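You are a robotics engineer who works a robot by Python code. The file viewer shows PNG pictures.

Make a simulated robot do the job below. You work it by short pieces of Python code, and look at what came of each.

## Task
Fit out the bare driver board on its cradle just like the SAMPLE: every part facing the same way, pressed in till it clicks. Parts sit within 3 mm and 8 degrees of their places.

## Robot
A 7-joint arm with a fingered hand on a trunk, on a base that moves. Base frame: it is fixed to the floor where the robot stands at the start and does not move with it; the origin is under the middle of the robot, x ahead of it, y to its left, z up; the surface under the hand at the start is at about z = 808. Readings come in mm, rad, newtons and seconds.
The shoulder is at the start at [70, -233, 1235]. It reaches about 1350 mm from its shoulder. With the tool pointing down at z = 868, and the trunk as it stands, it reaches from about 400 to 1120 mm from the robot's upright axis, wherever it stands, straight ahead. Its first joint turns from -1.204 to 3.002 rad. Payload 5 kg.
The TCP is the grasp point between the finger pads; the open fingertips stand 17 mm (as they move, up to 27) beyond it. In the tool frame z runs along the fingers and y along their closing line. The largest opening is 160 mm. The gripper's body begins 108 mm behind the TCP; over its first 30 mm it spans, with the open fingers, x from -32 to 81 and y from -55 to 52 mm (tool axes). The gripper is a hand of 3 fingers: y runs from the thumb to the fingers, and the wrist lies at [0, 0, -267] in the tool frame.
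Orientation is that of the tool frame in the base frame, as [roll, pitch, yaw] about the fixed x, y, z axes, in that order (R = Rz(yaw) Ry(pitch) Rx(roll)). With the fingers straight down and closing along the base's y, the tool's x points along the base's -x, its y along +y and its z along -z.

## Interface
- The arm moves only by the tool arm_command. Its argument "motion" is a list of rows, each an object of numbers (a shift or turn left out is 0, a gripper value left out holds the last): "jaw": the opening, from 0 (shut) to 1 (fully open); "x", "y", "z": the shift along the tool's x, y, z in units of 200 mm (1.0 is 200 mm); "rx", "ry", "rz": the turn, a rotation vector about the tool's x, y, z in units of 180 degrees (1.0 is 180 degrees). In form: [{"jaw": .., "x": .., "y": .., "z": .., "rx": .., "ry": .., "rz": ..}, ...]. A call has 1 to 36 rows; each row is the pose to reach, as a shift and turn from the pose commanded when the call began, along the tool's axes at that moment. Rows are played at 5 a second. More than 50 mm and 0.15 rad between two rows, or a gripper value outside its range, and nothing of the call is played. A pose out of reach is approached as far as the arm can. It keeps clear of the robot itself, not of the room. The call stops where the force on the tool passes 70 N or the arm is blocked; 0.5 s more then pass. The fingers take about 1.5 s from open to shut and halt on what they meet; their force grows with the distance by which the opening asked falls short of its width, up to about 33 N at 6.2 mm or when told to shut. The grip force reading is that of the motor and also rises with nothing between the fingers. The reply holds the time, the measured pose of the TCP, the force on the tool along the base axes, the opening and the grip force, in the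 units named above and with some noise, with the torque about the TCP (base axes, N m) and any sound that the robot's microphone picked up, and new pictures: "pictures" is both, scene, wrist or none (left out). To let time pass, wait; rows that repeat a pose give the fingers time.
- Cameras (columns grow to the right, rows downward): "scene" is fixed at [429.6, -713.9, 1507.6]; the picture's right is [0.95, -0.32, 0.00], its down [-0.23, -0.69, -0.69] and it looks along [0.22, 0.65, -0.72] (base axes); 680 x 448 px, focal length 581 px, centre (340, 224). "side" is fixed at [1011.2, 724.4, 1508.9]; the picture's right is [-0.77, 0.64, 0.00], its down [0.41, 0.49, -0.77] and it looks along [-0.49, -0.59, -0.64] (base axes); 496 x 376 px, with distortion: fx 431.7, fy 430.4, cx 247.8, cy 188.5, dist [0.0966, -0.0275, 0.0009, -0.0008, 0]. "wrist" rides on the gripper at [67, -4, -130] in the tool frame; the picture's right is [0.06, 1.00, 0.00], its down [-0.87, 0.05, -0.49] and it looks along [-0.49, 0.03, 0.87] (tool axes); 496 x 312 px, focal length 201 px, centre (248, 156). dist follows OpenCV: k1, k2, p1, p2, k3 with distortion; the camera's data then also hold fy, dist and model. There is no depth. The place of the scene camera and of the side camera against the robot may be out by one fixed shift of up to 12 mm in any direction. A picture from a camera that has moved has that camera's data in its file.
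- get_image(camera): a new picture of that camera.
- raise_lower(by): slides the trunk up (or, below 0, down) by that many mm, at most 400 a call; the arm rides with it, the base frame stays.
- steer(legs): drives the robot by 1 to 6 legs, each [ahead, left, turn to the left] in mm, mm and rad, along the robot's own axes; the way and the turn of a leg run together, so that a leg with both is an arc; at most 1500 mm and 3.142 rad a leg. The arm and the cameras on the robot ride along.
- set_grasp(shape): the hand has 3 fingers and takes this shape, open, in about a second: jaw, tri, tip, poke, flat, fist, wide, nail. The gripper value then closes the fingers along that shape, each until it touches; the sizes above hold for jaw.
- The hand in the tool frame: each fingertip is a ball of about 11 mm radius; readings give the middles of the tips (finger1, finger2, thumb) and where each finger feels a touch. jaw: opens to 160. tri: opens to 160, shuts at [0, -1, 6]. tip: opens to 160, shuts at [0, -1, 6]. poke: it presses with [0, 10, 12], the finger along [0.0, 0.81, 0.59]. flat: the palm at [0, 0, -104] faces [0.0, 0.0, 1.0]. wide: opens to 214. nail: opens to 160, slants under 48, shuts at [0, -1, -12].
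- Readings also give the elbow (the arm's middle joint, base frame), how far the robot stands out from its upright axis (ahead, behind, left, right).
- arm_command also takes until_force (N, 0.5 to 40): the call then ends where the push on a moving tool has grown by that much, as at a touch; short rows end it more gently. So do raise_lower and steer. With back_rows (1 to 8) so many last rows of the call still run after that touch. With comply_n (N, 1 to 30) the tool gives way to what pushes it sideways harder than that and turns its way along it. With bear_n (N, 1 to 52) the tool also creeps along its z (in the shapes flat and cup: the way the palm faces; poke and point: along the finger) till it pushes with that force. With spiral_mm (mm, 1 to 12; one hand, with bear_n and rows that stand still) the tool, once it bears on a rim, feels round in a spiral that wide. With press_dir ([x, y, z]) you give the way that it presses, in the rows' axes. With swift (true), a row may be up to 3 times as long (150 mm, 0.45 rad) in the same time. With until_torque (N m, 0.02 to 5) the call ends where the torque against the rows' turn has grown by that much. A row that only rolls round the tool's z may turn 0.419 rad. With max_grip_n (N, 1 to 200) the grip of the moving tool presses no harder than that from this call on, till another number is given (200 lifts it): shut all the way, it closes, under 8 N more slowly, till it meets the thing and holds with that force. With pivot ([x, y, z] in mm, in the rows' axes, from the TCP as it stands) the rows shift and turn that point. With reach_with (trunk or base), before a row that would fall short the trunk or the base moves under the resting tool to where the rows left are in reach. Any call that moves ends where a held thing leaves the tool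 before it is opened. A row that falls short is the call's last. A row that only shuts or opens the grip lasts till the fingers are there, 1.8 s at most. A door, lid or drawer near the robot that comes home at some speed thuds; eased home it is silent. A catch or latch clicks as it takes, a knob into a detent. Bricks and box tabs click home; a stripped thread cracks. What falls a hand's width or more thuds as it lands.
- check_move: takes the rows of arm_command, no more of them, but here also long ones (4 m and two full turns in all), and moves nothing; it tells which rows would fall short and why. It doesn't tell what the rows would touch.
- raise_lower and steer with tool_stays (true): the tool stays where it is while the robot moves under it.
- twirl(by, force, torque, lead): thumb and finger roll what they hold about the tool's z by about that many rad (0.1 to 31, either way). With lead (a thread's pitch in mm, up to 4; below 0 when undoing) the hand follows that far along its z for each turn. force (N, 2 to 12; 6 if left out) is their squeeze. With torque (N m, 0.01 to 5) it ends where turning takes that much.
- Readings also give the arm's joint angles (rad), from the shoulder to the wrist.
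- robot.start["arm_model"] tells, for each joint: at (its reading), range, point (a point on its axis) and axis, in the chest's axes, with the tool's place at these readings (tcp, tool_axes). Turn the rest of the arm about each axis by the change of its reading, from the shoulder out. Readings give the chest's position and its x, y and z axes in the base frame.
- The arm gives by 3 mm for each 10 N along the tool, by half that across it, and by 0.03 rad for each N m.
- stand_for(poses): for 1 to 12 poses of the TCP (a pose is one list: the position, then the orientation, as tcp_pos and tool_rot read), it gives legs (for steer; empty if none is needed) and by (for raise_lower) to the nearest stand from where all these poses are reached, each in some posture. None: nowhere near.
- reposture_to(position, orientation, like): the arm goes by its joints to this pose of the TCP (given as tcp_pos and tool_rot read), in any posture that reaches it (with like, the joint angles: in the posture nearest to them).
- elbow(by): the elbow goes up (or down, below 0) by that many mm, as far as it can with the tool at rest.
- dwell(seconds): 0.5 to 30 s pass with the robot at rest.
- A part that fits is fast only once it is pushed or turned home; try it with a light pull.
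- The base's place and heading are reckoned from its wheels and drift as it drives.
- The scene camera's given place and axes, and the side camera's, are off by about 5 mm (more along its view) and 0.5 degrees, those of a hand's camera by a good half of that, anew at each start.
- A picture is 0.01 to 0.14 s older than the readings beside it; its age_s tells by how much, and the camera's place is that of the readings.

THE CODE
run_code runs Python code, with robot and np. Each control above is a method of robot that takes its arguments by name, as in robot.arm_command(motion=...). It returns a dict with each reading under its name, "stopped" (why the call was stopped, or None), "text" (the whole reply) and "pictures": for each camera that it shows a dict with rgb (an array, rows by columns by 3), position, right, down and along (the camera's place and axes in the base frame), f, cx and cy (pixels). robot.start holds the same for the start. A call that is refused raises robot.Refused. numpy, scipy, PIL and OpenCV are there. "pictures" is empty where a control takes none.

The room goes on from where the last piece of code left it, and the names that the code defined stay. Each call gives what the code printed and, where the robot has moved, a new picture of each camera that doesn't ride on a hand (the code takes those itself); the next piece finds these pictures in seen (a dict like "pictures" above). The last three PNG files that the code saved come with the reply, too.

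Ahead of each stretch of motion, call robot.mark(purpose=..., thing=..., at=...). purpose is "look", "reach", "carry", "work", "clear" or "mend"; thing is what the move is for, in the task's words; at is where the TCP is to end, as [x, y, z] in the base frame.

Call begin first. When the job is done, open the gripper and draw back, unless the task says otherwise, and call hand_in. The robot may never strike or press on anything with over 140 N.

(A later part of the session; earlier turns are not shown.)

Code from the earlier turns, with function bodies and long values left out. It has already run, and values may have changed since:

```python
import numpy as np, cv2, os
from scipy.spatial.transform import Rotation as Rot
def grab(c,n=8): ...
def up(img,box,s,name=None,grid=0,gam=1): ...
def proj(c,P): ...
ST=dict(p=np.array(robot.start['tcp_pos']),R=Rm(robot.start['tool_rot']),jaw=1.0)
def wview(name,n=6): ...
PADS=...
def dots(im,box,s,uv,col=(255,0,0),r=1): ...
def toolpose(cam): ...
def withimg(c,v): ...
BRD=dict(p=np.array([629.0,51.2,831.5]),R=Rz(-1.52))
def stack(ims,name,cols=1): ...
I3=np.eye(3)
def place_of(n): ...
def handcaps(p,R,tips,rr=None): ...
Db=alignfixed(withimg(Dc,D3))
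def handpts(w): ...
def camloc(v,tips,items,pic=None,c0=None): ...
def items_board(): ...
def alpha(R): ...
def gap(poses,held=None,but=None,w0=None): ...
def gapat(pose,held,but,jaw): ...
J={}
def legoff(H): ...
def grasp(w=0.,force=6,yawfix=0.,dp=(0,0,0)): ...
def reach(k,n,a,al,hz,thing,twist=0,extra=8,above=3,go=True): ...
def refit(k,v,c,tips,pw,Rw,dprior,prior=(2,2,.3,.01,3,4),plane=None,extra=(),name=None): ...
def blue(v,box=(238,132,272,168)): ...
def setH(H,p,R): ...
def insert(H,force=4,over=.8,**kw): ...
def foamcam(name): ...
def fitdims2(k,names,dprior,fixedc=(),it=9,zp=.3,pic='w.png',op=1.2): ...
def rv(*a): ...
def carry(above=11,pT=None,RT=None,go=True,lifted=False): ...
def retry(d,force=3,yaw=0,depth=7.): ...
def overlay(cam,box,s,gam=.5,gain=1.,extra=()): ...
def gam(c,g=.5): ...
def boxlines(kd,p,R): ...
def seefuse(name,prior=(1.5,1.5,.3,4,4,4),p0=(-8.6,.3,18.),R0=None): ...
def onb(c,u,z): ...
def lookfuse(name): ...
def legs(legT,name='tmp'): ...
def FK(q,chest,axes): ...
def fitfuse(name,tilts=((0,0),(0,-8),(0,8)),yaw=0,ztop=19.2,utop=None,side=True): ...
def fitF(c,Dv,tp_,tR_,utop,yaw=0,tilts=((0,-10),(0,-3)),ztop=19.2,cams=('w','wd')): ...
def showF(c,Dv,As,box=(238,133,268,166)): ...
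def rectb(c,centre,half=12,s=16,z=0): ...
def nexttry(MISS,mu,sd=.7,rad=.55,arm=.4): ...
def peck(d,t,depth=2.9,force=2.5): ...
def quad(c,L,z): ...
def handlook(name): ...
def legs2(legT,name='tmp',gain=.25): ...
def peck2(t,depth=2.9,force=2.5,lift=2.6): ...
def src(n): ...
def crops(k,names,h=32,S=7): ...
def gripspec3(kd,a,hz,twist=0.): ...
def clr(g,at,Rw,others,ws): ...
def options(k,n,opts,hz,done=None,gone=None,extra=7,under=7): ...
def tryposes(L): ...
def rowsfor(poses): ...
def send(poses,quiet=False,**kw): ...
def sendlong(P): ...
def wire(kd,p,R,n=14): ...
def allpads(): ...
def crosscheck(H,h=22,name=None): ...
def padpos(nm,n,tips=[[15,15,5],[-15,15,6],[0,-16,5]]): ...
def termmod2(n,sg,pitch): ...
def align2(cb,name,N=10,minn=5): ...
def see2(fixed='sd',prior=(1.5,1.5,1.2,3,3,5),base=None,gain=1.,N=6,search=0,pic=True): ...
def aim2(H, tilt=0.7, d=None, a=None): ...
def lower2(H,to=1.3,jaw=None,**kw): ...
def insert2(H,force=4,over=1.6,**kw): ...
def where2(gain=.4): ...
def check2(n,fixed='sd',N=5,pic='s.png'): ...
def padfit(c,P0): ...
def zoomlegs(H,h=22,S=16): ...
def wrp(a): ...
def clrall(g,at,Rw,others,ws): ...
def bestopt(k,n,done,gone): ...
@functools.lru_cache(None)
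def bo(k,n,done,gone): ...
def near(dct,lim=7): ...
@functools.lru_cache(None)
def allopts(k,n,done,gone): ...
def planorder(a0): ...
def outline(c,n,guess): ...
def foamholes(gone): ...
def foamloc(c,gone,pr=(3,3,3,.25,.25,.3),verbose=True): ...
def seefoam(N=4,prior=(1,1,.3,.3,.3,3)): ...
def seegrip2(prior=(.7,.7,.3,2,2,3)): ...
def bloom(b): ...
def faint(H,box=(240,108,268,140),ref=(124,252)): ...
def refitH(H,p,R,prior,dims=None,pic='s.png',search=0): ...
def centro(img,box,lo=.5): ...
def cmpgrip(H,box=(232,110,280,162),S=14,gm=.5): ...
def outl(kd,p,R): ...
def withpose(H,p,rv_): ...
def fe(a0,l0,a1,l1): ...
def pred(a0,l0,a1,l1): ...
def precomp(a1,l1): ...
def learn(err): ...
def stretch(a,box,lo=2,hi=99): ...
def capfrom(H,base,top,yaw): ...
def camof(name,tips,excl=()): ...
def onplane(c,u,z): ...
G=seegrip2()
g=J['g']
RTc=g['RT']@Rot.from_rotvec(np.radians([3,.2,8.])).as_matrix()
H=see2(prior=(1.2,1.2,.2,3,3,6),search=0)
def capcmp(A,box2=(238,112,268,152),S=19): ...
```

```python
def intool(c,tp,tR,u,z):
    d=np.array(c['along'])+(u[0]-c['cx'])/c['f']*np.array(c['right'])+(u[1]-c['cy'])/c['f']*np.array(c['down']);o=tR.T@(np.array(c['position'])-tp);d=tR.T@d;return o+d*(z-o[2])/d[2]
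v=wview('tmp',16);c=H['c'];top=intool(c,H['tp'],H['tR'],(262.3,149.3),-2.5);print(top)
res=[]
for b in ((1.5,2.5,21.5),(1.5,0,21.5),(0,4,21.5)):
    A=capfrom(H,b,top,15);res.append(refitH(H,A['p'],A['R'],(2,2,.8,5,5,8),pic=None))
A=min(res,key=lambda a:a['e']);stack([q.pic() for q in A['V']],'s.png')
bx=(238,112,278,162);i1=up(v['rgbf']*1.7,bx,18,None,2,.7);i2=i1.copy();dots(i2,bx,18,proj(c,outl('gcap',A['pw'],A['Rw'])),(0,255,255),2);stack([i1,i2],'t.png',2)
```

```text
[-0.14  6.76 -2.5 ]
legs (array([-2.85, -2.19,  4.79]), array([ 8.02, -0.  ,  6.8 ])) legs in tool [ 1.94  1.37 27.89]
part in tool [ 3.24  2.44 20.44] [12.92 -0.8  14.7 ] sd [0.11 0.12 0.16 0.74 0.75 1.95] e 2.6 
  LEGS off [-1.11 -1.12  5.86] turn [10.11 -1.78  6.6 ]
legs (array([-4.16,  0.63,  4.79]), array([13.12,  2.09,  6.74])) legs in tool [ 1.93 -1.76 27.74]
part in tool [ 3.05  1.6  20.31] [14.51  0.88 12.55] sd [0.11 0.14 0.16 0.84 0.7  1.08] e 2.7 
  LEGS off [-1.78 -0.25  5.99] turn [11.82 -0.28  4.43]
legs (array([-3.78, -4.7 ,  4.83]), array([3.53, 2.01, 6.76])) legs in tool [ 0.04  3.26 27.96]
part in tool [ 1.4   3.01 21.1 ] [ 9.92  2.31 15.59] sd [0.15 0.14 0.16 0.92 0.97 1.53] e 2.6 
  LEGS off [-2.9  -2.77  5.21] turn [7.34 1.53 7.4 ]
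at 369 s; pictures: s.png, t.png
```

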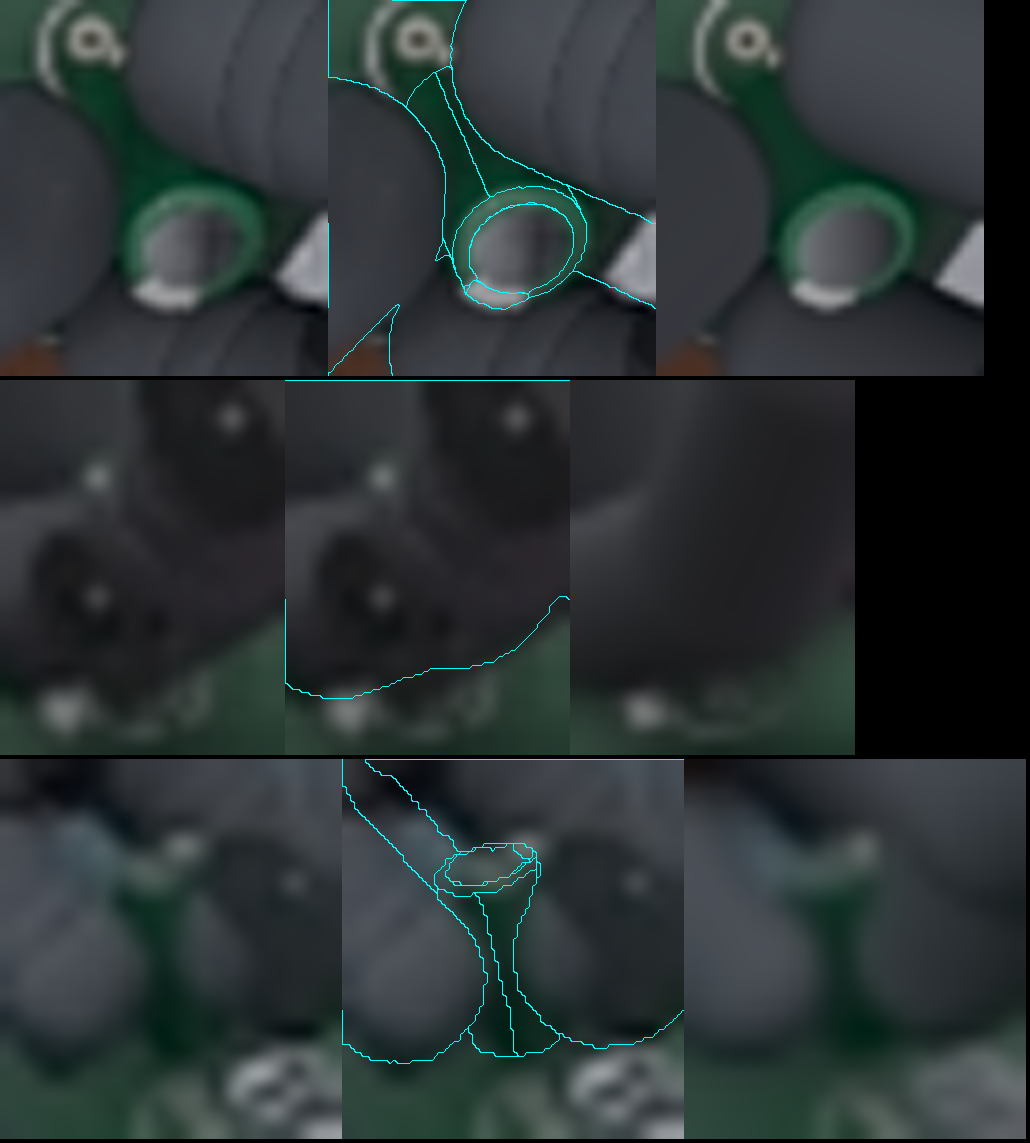

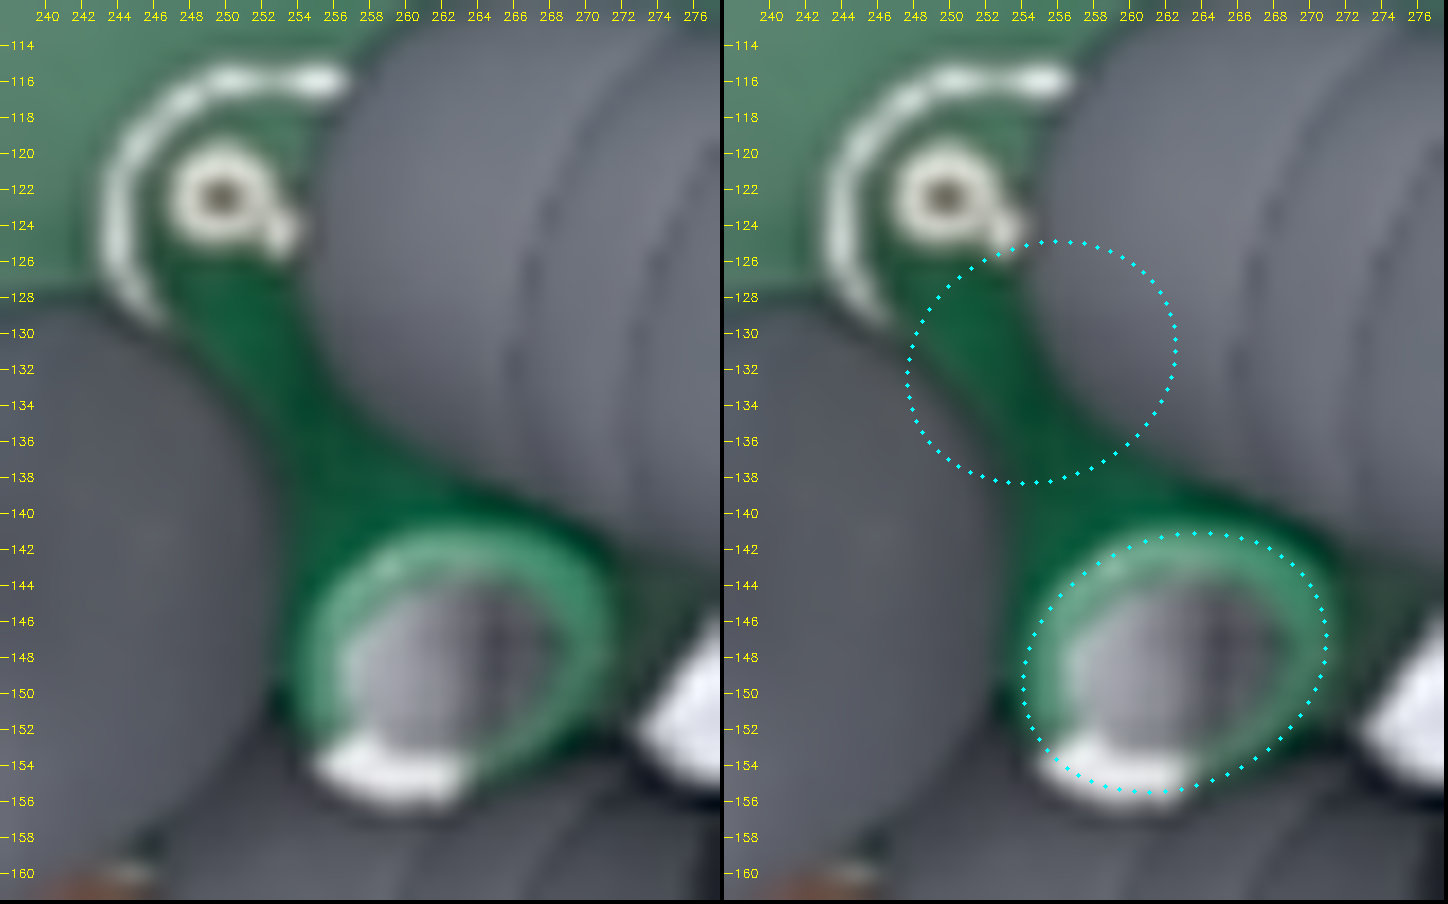

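```python
r0=robot.get_image(camera='wrist');print([k for k in r0 if k!='pictures']);print(r0['text'][:900])
v=wview('tmp',60);a=v['rgbf'];bx=(242,118,262,142)
Y=a@[.299,.587,.114];ims=[]
for im in (np.clip((a-10)*3.5,0,255),np.repeat(np.clip((Y-25)*6,0,255)[...,None],3,2),np.repeat(np.clip((a[...,1]-a[...,0]-5)*6,0,255)[...,None],3,2)):ims.append(up(im,bx,28,None,2,1))
stack(ims,'t.png',3);print(np.round(Y[122:136,244:257]).astype(int))
```

```text
['stopped', 'text', 'taken']
taken
[[ 96  56  34  62 110  74  54  88 104  58  30  33  41]
 [103  56  32  65 110  74  53  83  99  76  44  35  41]
 [108  57  28  49  94 109 104  99  87 107  67  37  41]
 [112  58  25  29  47  62  61  53  60  94  52  34  40]
 [ 97  57  25  23  23  27  27  23  30  43  29  34  39]
 [ 68  73  38  21  23  26  25  22  20  20  25  35  39]
 [ 44  76  45  22  22  24  24  22  22  21  24  32  37]
 [ 22  40  50  32  23  23  23  23  21  20  20  27  34]
 [ 25  22  28  27  25  25  25  24  23  21  18  23  31]
 [ 31  29  25  22  20  24  26  23  22  21  18  19  28]
 [ 33  32  30  27  22  20  24  23  22  20  18  16  23]
 [ 33  33  32  31  28  22  20  21  22  20  17  16  18]
 [ 33  33  33  33  32  27  21  19  21  20  17  16  17]
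 [ 34  34  33  33  33  30  25  20  19  20  18  17  17]]
at 369 s; pictures: t.png
```

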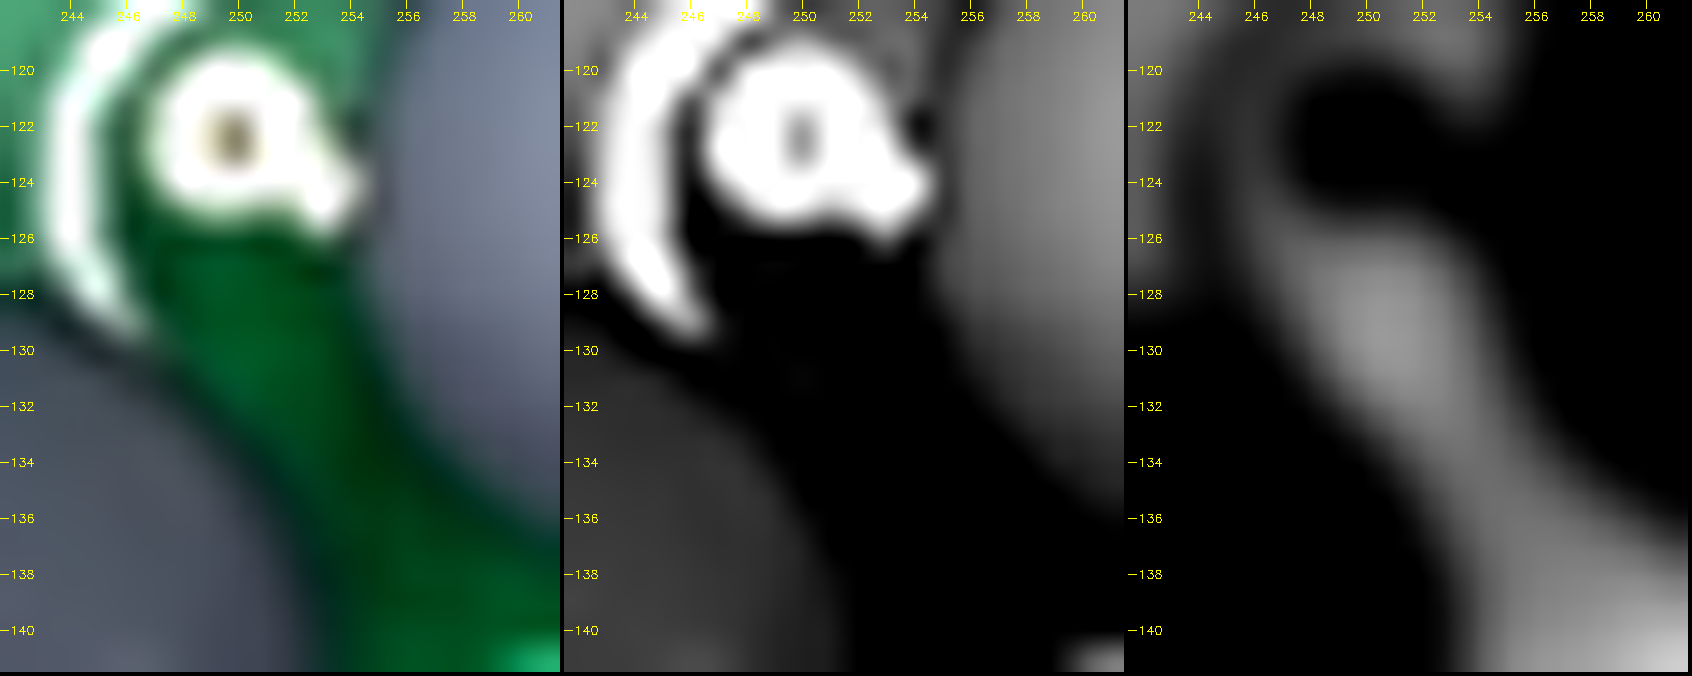

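```python
A=res[0];top=A['p']+24.4*A['R'][:,2];print(top,res[1]['p']+24.4*res[1]['R'][:,2])
b=intool(c,H['tp'],H['tR'],(254.5,131.9),20.7);print(b)
A=capfrom(H,b,top+[0,0,.2],14);J['H']=A
p,R,h=aim2(A,tilt=1);print(p,h,alpha(R),R[:,2])
for dz in (0,-h,-h-6.5):
    print(dz,[gapat((p+[0,0,dz],R,w/160),None,None,w/160) for w in (0,8,12)],[(p+[0,0,dz]+R@np.array(q))[2].round(1)-831.5 for q in J['r']['fingertips']])
print(gap([(p+[0,0,-h-6.5],R,0.)]),gap([(p+[0,0,-h-6.5],R,12/160)]))
```

```text
[ 0.58  7.2  -3.35] [ 0.64  7.22 -3.31]
[ 3.4   1.47 20.7 ]
legs (array([-1.44,  0.04,  5.59]), array([12.11, -1.19,  5.82])) legs in tool [ 4.15 -0.04 26.98]
[667.6  -42.59 863.65] 5.591831470477358 -108.55471433133846 [-0.04 -0.26 -0.97]
0 [-0.7, -2.6, -3.0] [np.float64(27.600000000000023), np.float64(31.200000000000045), np.float64(26.200000000000045)]
-5.591831470477358 [-3.1, -4.0, -3.8] [np.float64(22.0), np.float64(25.600000000000023), np.float64(20.600000000000023)]
-12.09183147047736 [-4.8, -4.3, -3.8] [np.float64(15.5), np.float64(19.100000000000023), np.float64(14.100000000000023)]
(-4.8, 'hsA', 0) (-3.8, 'hsA', 0)
at 369 s; pictures: none, as the robot has not moved
```

```python
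d0,a0=legoff(A)
for tl in (0,.25,.4,.5,.6):
    for yw in (5.8,2.5,0):
        p,R,h=aim2(A,tilt=tl,a=(a0[0],a0[1],yw));print(tl,yw,round(alpha(R)),[(gap([(p+[0,0,dz],R,w/160)])[0]) for dz in (-h,-h-6.5) for w in (0,8)],[(p+[0,0,-h-6.5]+R@np.array(q))[2].round(1)-831.5 for q in J['r']['fingertips']])
print(gap([(ST['p'],ST['R'],0)]),alpha(ST['R']))
print(handpts(0)[0].shape if isinstance(handpts(0),tuple) else handpts(0).shape, handcaps(np.zeros(3),I3,J['r']['fingertips']))
```

```text
0 5.8 -109 [4.6, 2.4, 2.5, 0.6] [np.float64(15.200000000000045), np.float64(16.600000000000023), np.float64(16.299999999999955)]
0 2.5 -113 [5.6, 3.6, 3.6, 2.0] [np.float64(15.200000000000045), np.float64(16.600000000000023), np.float64(16.299999999999955)]
0 0 -115 [6.3, 4.6, 4.5, 3.1] [np.float64(15.200000000000045), np.float64(16.600000000000023), np.float64(16.299999999999955)]
0.25 5.8 -109 [2.6, 0.5, 0.4, -1.2] [np.float64(15.399999999999977), np.float64(17.299999999999955), np.float64(15.799999999999955)]
0.25 2.5 -113 [3.6, 1.8, 1.6, 0.3] [np.float64(15.299999999999955), np.float64(17.299999999999955), np.float64(15.799999999999955)]
0.25 0 -115 [4.4, 2.8, 2.6, 1.5] [np.float64(15.299999999999955), np.float64(17.299999999999955), np.float64(15.799999999999955)]
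0.4 5.8 -109 [1.4, -0.6, -0.8, -2.2] [np.float64(15.399999999999977), np.float64(17.700000000000045), np.float64(15.5)]
0.4 2.5 -112 [2.4, 0.8, 0.5, -0.6] [np.float64(15.399999999999977), np.float64(17.700000000000045), np.float64(15.600000000000023)]
0.4 0 -115 [3.3, 1.9, 1.5, 0.6] [np.float64(15.399999999999977), np.float64(17.799999999999955), np.float64(15.600000000000023)]
0.5 5.8 -109 [0.6, -1.3, -1.6, -2.7] [np.float64(15.5), np.float64(18.0), np.float64(15.299999999999955)]
0.5 2.5 -112 [1.7, 0.2, -0.3, -1.1] [np.float64(15.399999999999977), np.float64(18.0), np.float64(15.299999999999955)]
0.5 0 -115 [2.6, 1.3, 0.8, 0.1] [np.float64(15.399999999999977), np.float64(18.0), np.float64(15.399999999999977)]
0.6 5.8 -109 [-0.2, -1.9, -2.4, -3.2] [np.float64(15.5), np.float64(18.200000000000045), np.float64(15.100000000000023)]
0.6 2.5 -112 [0.9, -0.5, -1.0, -1.5] [np.float64(15.399999999999977), np.float64(18.200000000000045), np.float64(15.100000000000023)]
0.6 0 -115 [1.8, 0.7, 0.1, -0.3] [np.float64(15.399999999999977), np.float64(18.299999999999955), np.float64(15.200000000000045)]
(8.8, 'hsA', 0) -115.1414717961888
(51, 3) [(0, (array([14.3, 10.8,  5.6]), array([ 14.3,  29.8, -12.4]), 10.4)), (0, (array([ 14.3,  29.8, -12.4]), array([ 14.3,  44.8, -50.4]), 11.700000000000001)), (1, (array([-15.2,   7.1,   4.6]), array([-15.2,  26.1, -13.4]), 10.4)), (1, (array([-15.2,  26.1, -13.4]), array([-15.2,  41.1, -51.4]), 11.700000000000001)), (2, (array([-0.4, -9.8,  3.8]), array([ -0.4, -22.8, -24.2]), 11.5)), (2, (array([ -0.4, -22.8, -24.2]), array([ -0.4, -48.8, -50.2]), 12.8))]
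at 369 s; pictures: none, as the robot has not moved
```

```python
p,R,h=aim2(A,tilt=0,a=(0,0,3));robot.mark(purpose='mend',thing=J['thing'],at=[float(x) for x in p-[0,0,h-2]])
lower2(A,to=2.0,tilt=0,a=(0,0,3));s=where2(gain=.6);H=J['H']
def rimlook(H,N=30,bx=(240,114,274,158),S=19):
    v=wview('tmp',N);c,msg=camloc(v,J['r']['fingertips'],items_board()+[(J['kd'],H['pw'],H['Rw'])]);tp,tR=toolpose(c);a=v['rgbf']
    i1=up(np.clip((a-8)*2.4,0,255),bx,S,None,2,.8);i2=i1.copy();dots(i2,bx,S,proj(c,outl('gcap',tp+tR@H['p'],tR@H['R'])),(0,255,255),2);t=np.linspace(0,2*np.pi,50)
    dots(i2,bx,S,proj(c,allpads()),(255,0,0),3);dots(i2,bx,S,proj(c,place_of(J['n'])+np.c_[7.3*np.cos(t),7.3*np.sin(t),0*t]),(255,0,255),1)
    for x,y in PADS['gcap']:dots(i2,bx,S,proj(c,place_of(J['n'])+BRD['R']@[x,y,0]+np.c_[1.8*np.cos(t),1.8*np.sin(t),0*t][::2]),(255,0,0),1)
    dots(i2,bx,S,proj(c,np.array([tp+tR@(H['p']+H['R']@[x,y,-z]) for x,y in PADS['gcap'] for z in np.linspace(0,6.5,6)])),(255,255,0),2)
    Dv=grab('side',N);cd=withimg(align2(Db,'side')[0],Dv);u=proj(cd,H['pw']+[0,0,6])[0].astype(int);b2=(u[0]-8,u[1]-10,u[0]+9,u[1]+12);i3=up(np.clip((cd['rgbf']-10)*2,0,255),b2,38,None,2,.9);dots(i3,b2,38,proj(cd,outl('gcap',tp+tR@H['p'],tR@H['R'])),(0,255,255),1)
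    stack([i1,i2,i3],'t.png',3);return c
c=rimlook(H)
```

```text
t 369.6 tcp [666.1, -45.2, 863.4] err [-0.51  3.21  2.88] rot err deg [ 0.26 -0.46  0.1 ] F [0.0, 0.5, 0.1] T [-0.05, -0.01, -0.02] w 1.1 ff 4.7 stop None
   | touch: [[6.7, 9.2, 7.1], [-6.4, 7.9, 1.8], [0.7, -0.4, 5.7]]
   | joints allow a turn about the tool's z of: [4.887, -1.047]
[[14.3, 10.8, 5.6], [-15.2, 7.1, 4.6], [-0.4, -9.8, 3.8]]
tool [667.13 -48.55 860.91] err [ 0.52 -0.14  0.39] seat off [ 0.54 -1.49  8.77] legs [ 0.72 -0.13  2.41]
side aligned by [ 1.03 -0.24 -0.25] 2;
at 370 s; pictures: scene, side, t.png
```

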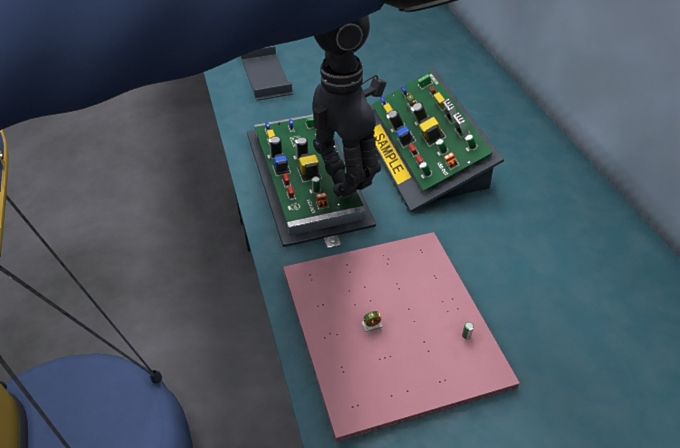

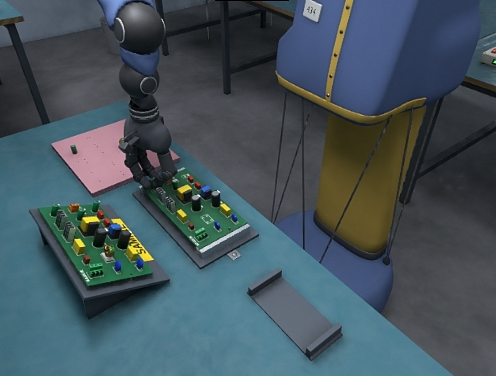

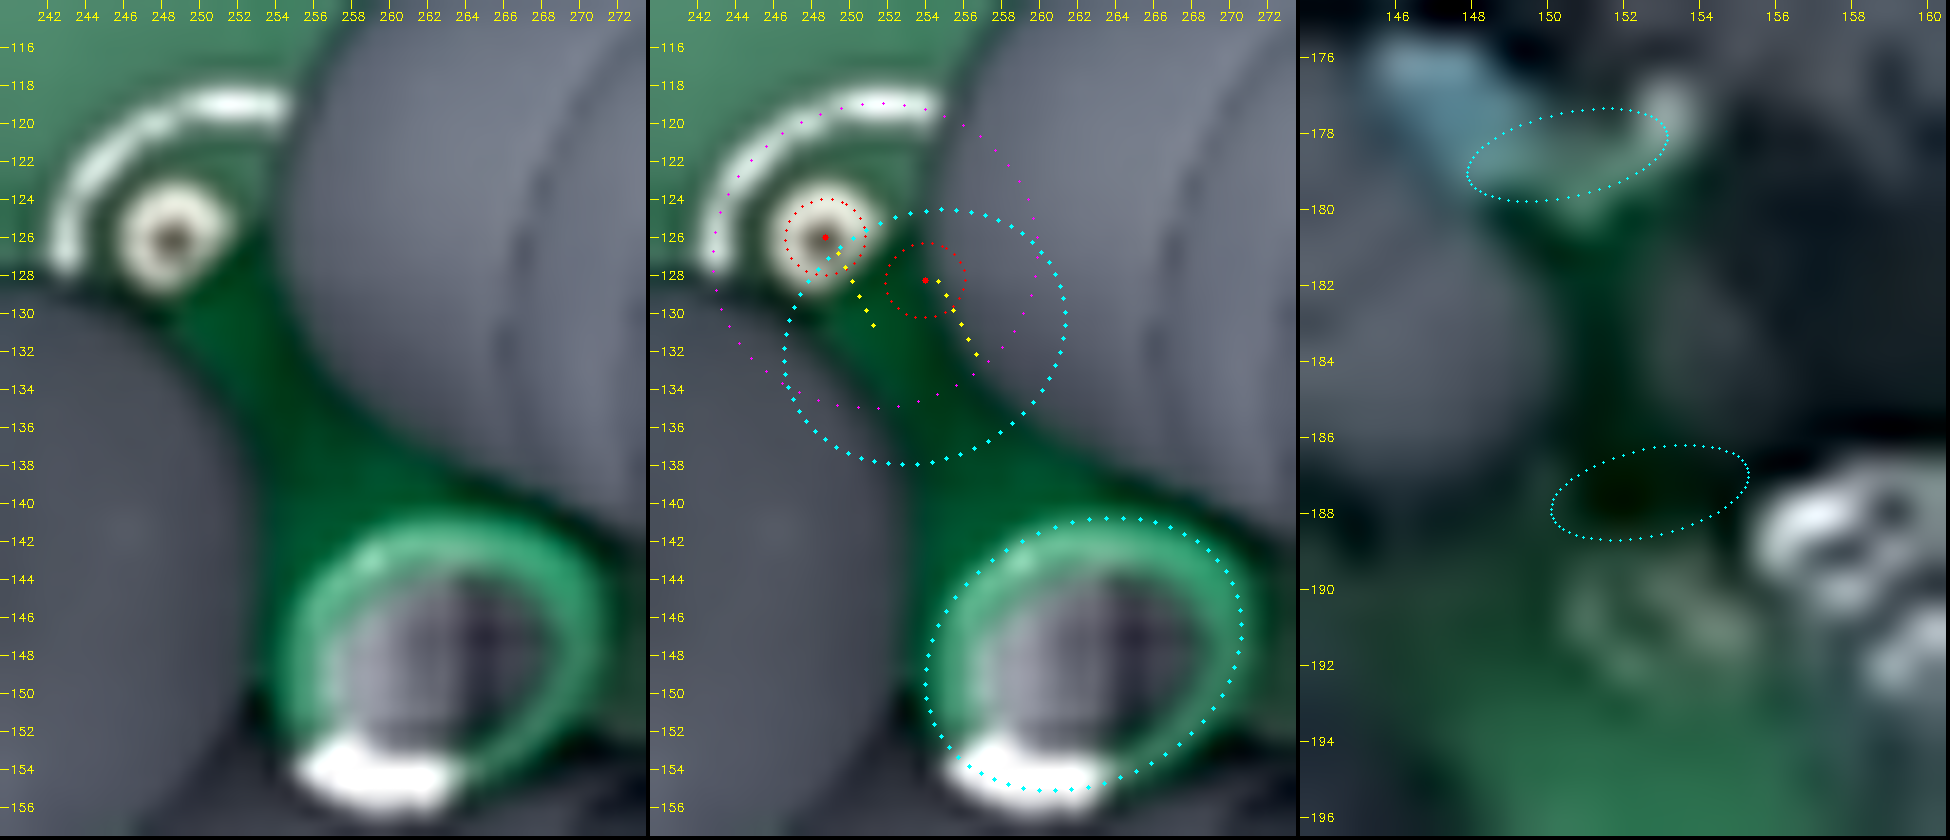

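```python
from scipy.optimize import least_squares
tp,tR=toolpose(c)
def rimres(x,pts,zb=20.7,top=None):
    b=np.r_[x,zb];z=top-b;z/=np.linalg.norm(z);e1=np.cross(z,[0,1,0]);e1/=np.linalg.norm(e1);e2=np.cross(z,e1);t=np.linspace(0,2*np.pi,720)
    U=proj(c,tp+(b+6.2*(np.outer(np.cos(t),e1)+np.outer(np.sin(t),e2)))@tR.T);m=U.mean(0);out=[]
    for q in pts:
        q=np.array(q);i=np.argmin(np.linalg.norm(U-q,axis=1));n=U[i]-m;out.append((q-U[i])@n/np.linalg.norm(n))
    return np.array(out)
def topat(u,z): return np.r_[least_squares(lambda x:proj(c,tp+tR@np.r_[x,z])[0]-u,[0,0]).x,z]
for zb in (20.7,21.5):
    top=topat(np.array([262.75,148.2]),zb-23.7)
    x=least_squares(lambda x:np.r_[rimres(x,[(253,125.5),(251.6,125.7),(250.2,127.1),(248.8,128.9)],zb,top),(x-[3.2,1.9])*.2],[3.2,1.9],diff_step=.02).x
    print(top,x,rimres(x,[(253,125.5),(251.6,125.7),(250.2,127.1),(248.8,128.9)],zb,top));A=capfrom(H,np.r_[x,zb],top,13)
    if zb==20.7:A7=A
    else:A15=A
_=rimlook(A7,N=8)
```

```text
[ 0.65  7.34 -3.  ] [3.34 2.45] [-0.17  0.26 -0.03 -0.09]
legs (array([ 1.08, -1.26,  2.42]), array([10.28, -2.26,  2.05])) legs in tool [ 4.06  1.14 27.03]
[ 0.24  7.43 -2.2 ] [3.06 2.48] [-0.18  0.26 -0.03 -0.08]
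legs (array([ 0.86, -1.4 ,  1.63]), array([10.51, -2.48,  2.05])) legs in tool [ 3.81  1.16 27.82]
side aligned by [ 1.03 -0.24 -0.25] 2;
at 370 s; pictures: t.png
```

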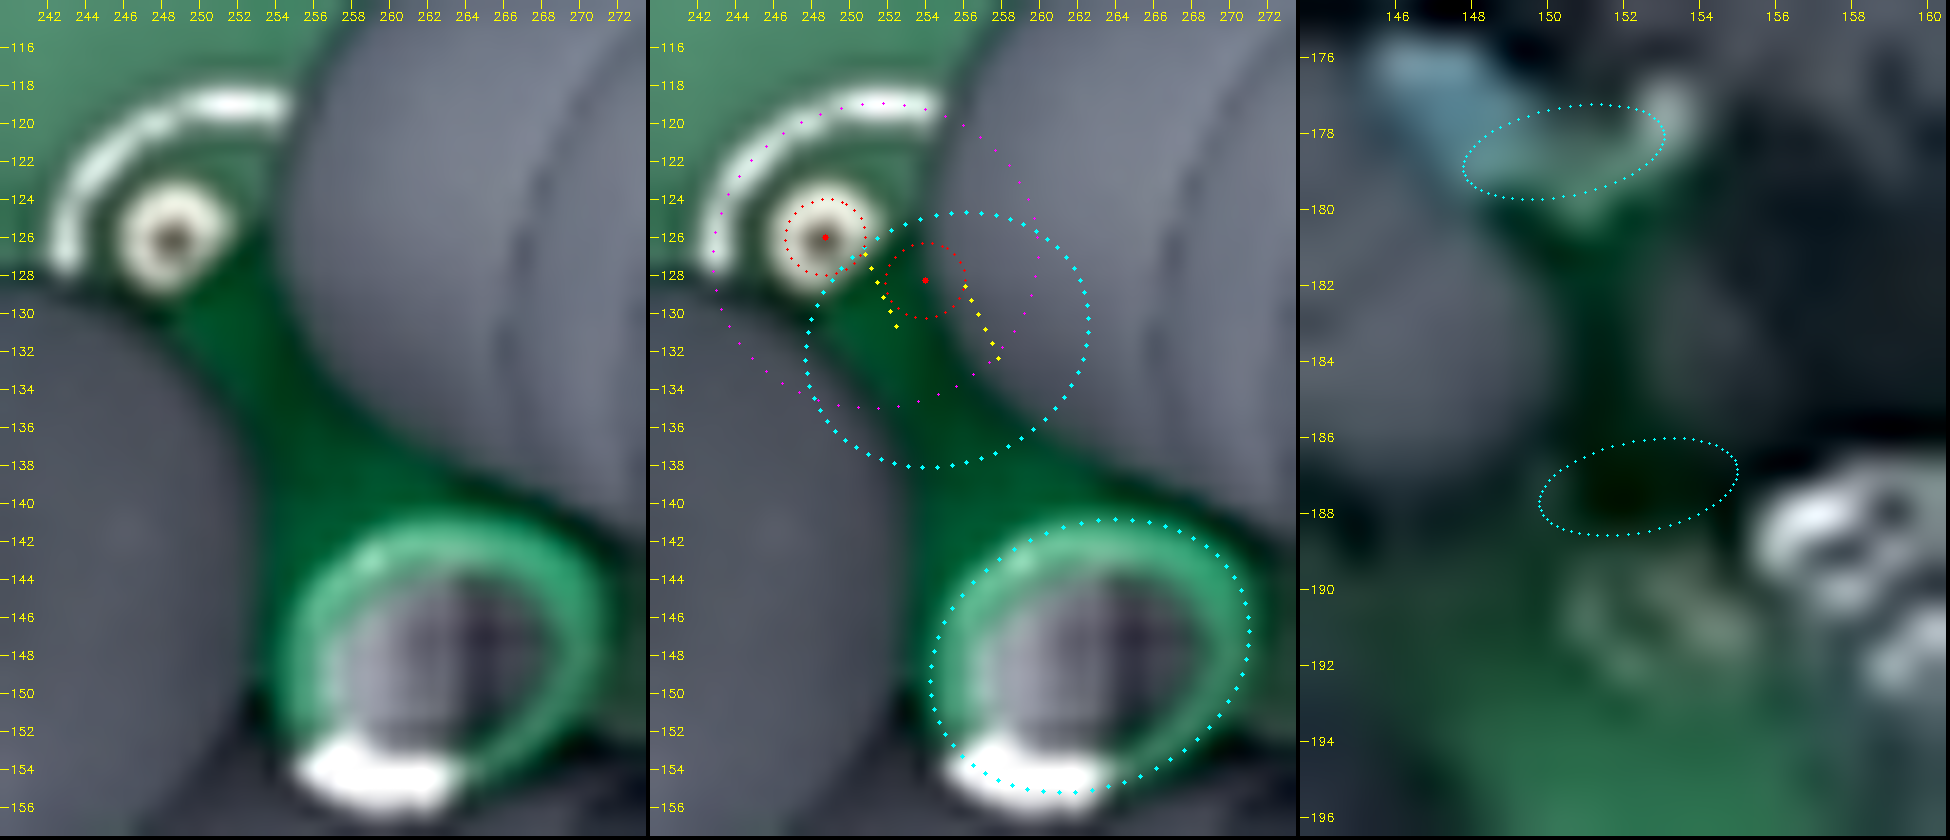

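```python
H=capfrom(H,[3.35,2.28,21.0],topat(np.array([262.75,148.2]),21-23.7),13);J['H']=H
p,R,h=aim2(H,tilt=0,a=(0,0,0));print(h);robot.mark(purpose='work',thing=J['thing'],at=[float(x) for x in p-[0,0,h+3]])
sl=BRD['R']@np.array([.04,.18,0]);P=[(p-[0,0,.2],R,None),(p-[0,0,h-.6],R,None)]+[(p-[0,0,h+z]+sl*max(z-.5,0),R,None) for z in (.6,1.8,3,4.2)]
J['r']=r=send(P,until_force=2.5);print(r['fingertips']);s=where2()
```

```text
legs (array([ 1.05, -1.05,  2.13]), array([10.83, -2.44,  2.05])) legs in tool [ 4.11  0.92 27.31]
2.1284452870733044
t 371.3 tcp [666.1, -44.1, 856.7] err [-0.17  2.71  2.12] rot err deg [ 0.26 -0.46  0.1 ] F [0.2, -0.3, 0.0] T [0.0, -0.02, -0.03] w 1.1 ff 5.1 stop None
   | touch: [[7.4, 9.6, 7.1], [-6.3, 7.7, 1.7], [1.2, 0.3, 5.4]]
   | joints allow a turn about the tool's z of: [4.887, -1.047]
[[14.3, 10.8, 5.6], [-15.2, 7.1, 4.6], [-0.4, -9.8, 3.8]]
tool [666.63 -46.18 854.34] err [ 0.36  0.63 -0.24] seat off [0.23 0.05 1.94] legs [ 0.48  1.27 -4.44]
at 371 s; pictures: scene, side
```

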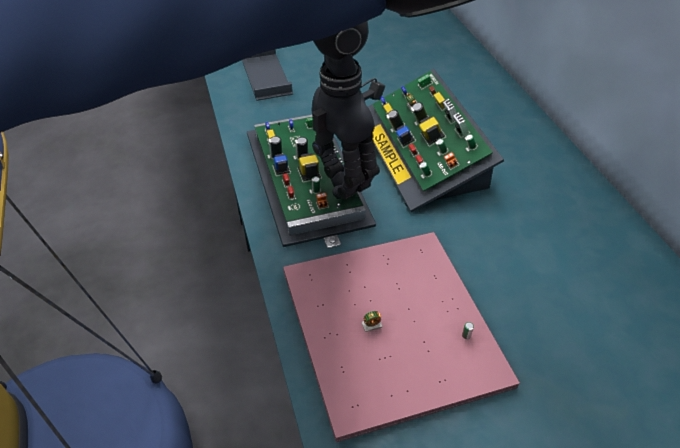

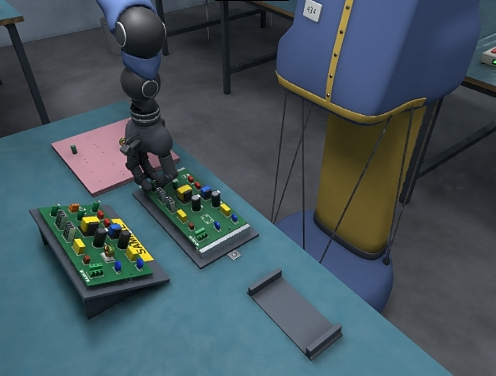

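```python
H=J['H'];_=rimlook(H,N=8)
p=ST['p'].copy();sh=BRD['R']@np.array([.4,2.8,0])
for f in (0.7,1):print([gap([(p+sh*f-[0,0,2.2],ST['R'],w/160)]) for w in (0,5,8)])
```

```text
side aligned by [ 1.06 -0.2  -0.32] 2; [(0.7, 'hsA', 0), (-0.0, 'hsA', 0), (-0.2, 'hsA', 0)]
[(0.0, 'hsA', 0), (-0.5, 'hsA', 0), (-0.8, 'hsA', 0)]
at 371 s; pictures: t.png
```

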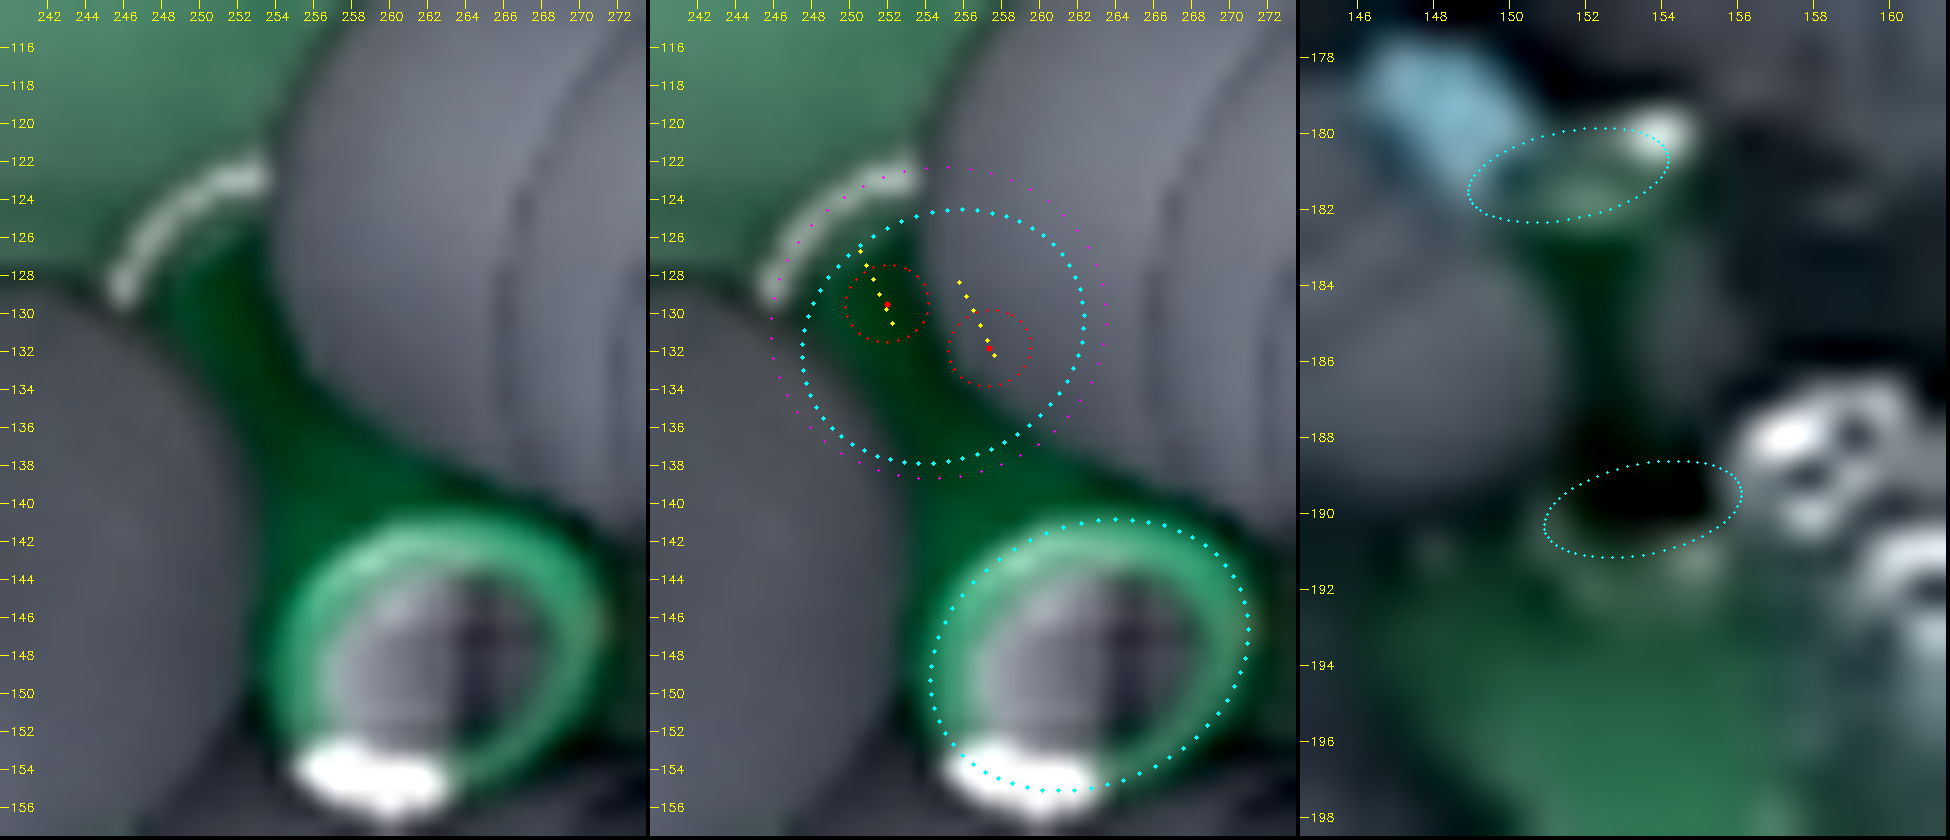

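```python
gp=np.array([1.3,5.6,5.6]);c0=p+ST['R']@gp;P=[]
for f,z in ((.3,.3),(.6,.7),(.85,1.2),(1,1.9),(1,2.7),(1,3.5)):
    R=Rot.from_rotvec(BRD['R'][:,0]*np.radians(2.5*f)).as_matrix()@ST['R'];P.append((c0+sh*f*.92-[0,0,z]-R@gp,R,None))
print(gap([(P[3][0],P[3][1],0)]),gap([(P[3][0],P[3][1],6/160)]))
robot.mark(purpose='work',thing=J['thing'],at=[float(x) for x in P[3][0]])
J['r']=r=send(P,until_force=5.5);print(r['fingertips']);s=where2();_=rimlook(J['H'],N=8)
```

```text
(1.2, 'hsA', 0) (0.1, 'hsA', 0)
t 373.0 tcp [666.1, -42.7, 853.7] err [-0.75  1.53  2.65] rot err deg [-0.01 -0.29 -0.38] F [0.0, 1.1, 3.3] T [0.02, -0.01, 0.03] w 0.0 ff 7.2 stop None
   | touch: [[7.3, 7.9, 5.2], [-6.4, 5.7, 3.0], [-0.3, 0.7, 4.0]]
   | joints allow a turn about the tool's z of: [4.887, -1.047]
[[15.2, 10.0, 5.7], [-15.2, 7.1, 4.6], [0.0, -9.7, 3.5]]
tool [666.68 -44.47 852.03] err [-0.17 -0.24  0.98] seat off [ 0.2   2.56 -0.43] legs [ 0.45  4.02 -6.76]
side aligned by [ 0.99 -0.18 -0.3 ] 2;
at 373 s; pictures: scene, side, t.png
```

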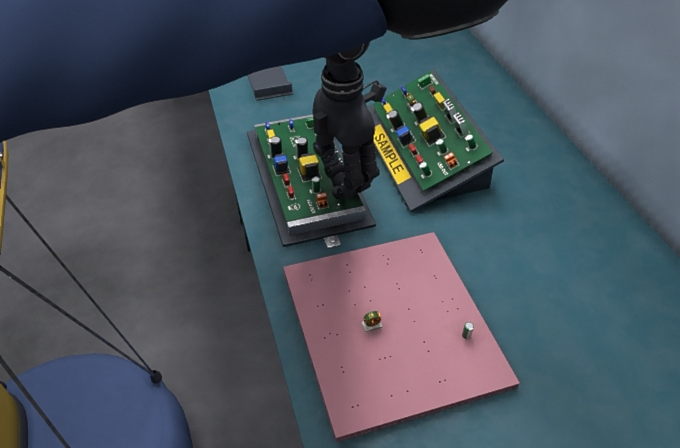

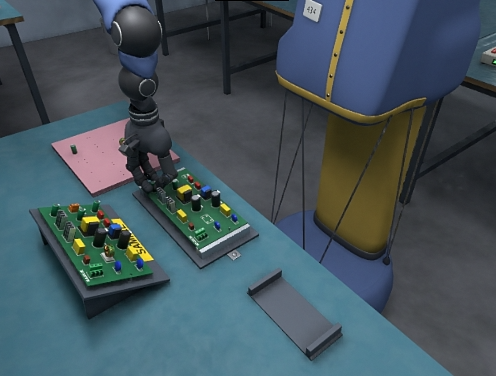

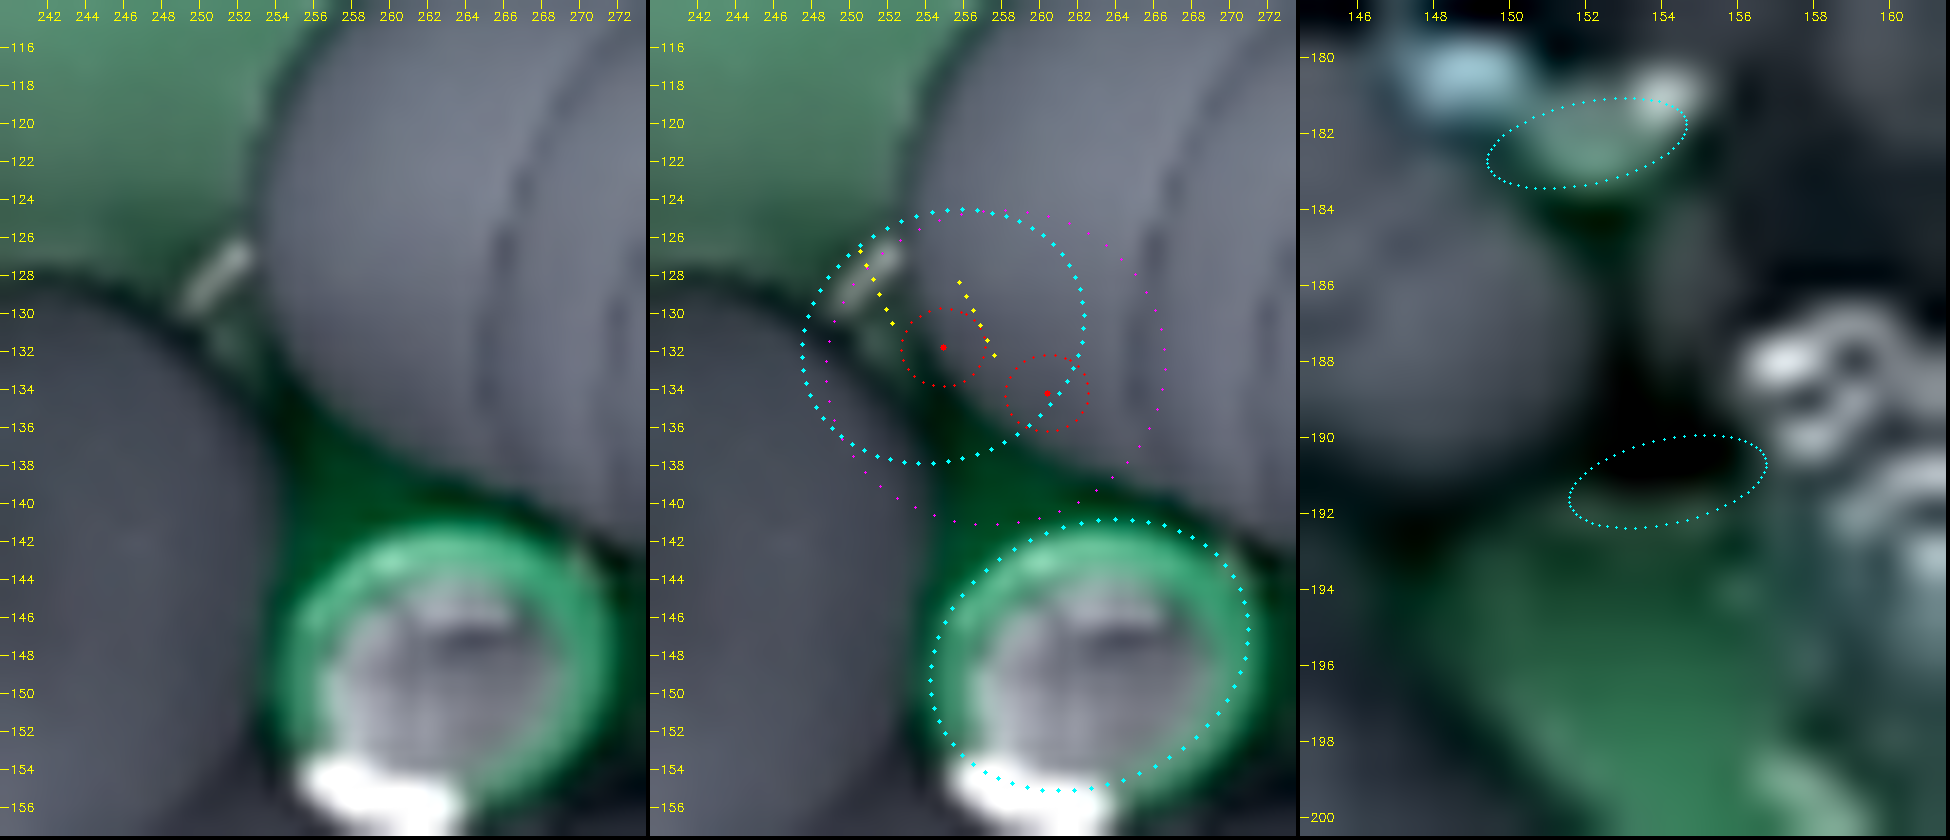

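```python
c=_;tp,tR=toolpose(c);H=J['H']
for zt in (24.4,25.4,26.2):
    x=least_squares(lambda x:proj(c,place_of('gcapC')+BRD['R']@np.r_[x,zt])[0]-[263.1,149.1],[0,0]).x;print(zt,x)
H2=see2(gain=0,prior=(.5,.5,1.5,6,6,6),base=dict(p=tR.T@(place_of('gcapC')+[0,0,1]-tp),R=tR.T@BRD['R']),N=12);print(BRD['R'].T@(H2['pw']-place_of('gcapC')))
print(gap([(tp,tR,0)]),[(tp+tR@np.array(q))[2].round(1)-831.5 for q in J['r']['fingertips']])
```

```text
24.4 [-0.83 -3.23]
25.4 [-0.4  -2.92]
26.2 [-0.06 -2.67]
4 0.03 0.08] n 5825 ncc 0.93 tool [666.68 -44.47 852.02] err [-0.09 -0.14 -0.01]
scene aligned by [ 1.13 -0.11  0.28] 1; side aligned by [ 0.99 -0.18 -0.3 ] 2; 
part in tool [ 1.36  4.13 18.83] [ 6.94  2.43 13.74] sd [0.15 0.13 0.25 0.96 0.94 1.03] e 2.3 
  LEGS off [-1.15  0.87 -4.71] turn [6.58 1.33 2.38]
[-0.99  0.13  1.75]
(1.1, 'hsA', 0) [np.float64(15.0), np.float64(16.0), np.float64(16.899999999999977)]
at 373 s; pictures: s.png
```

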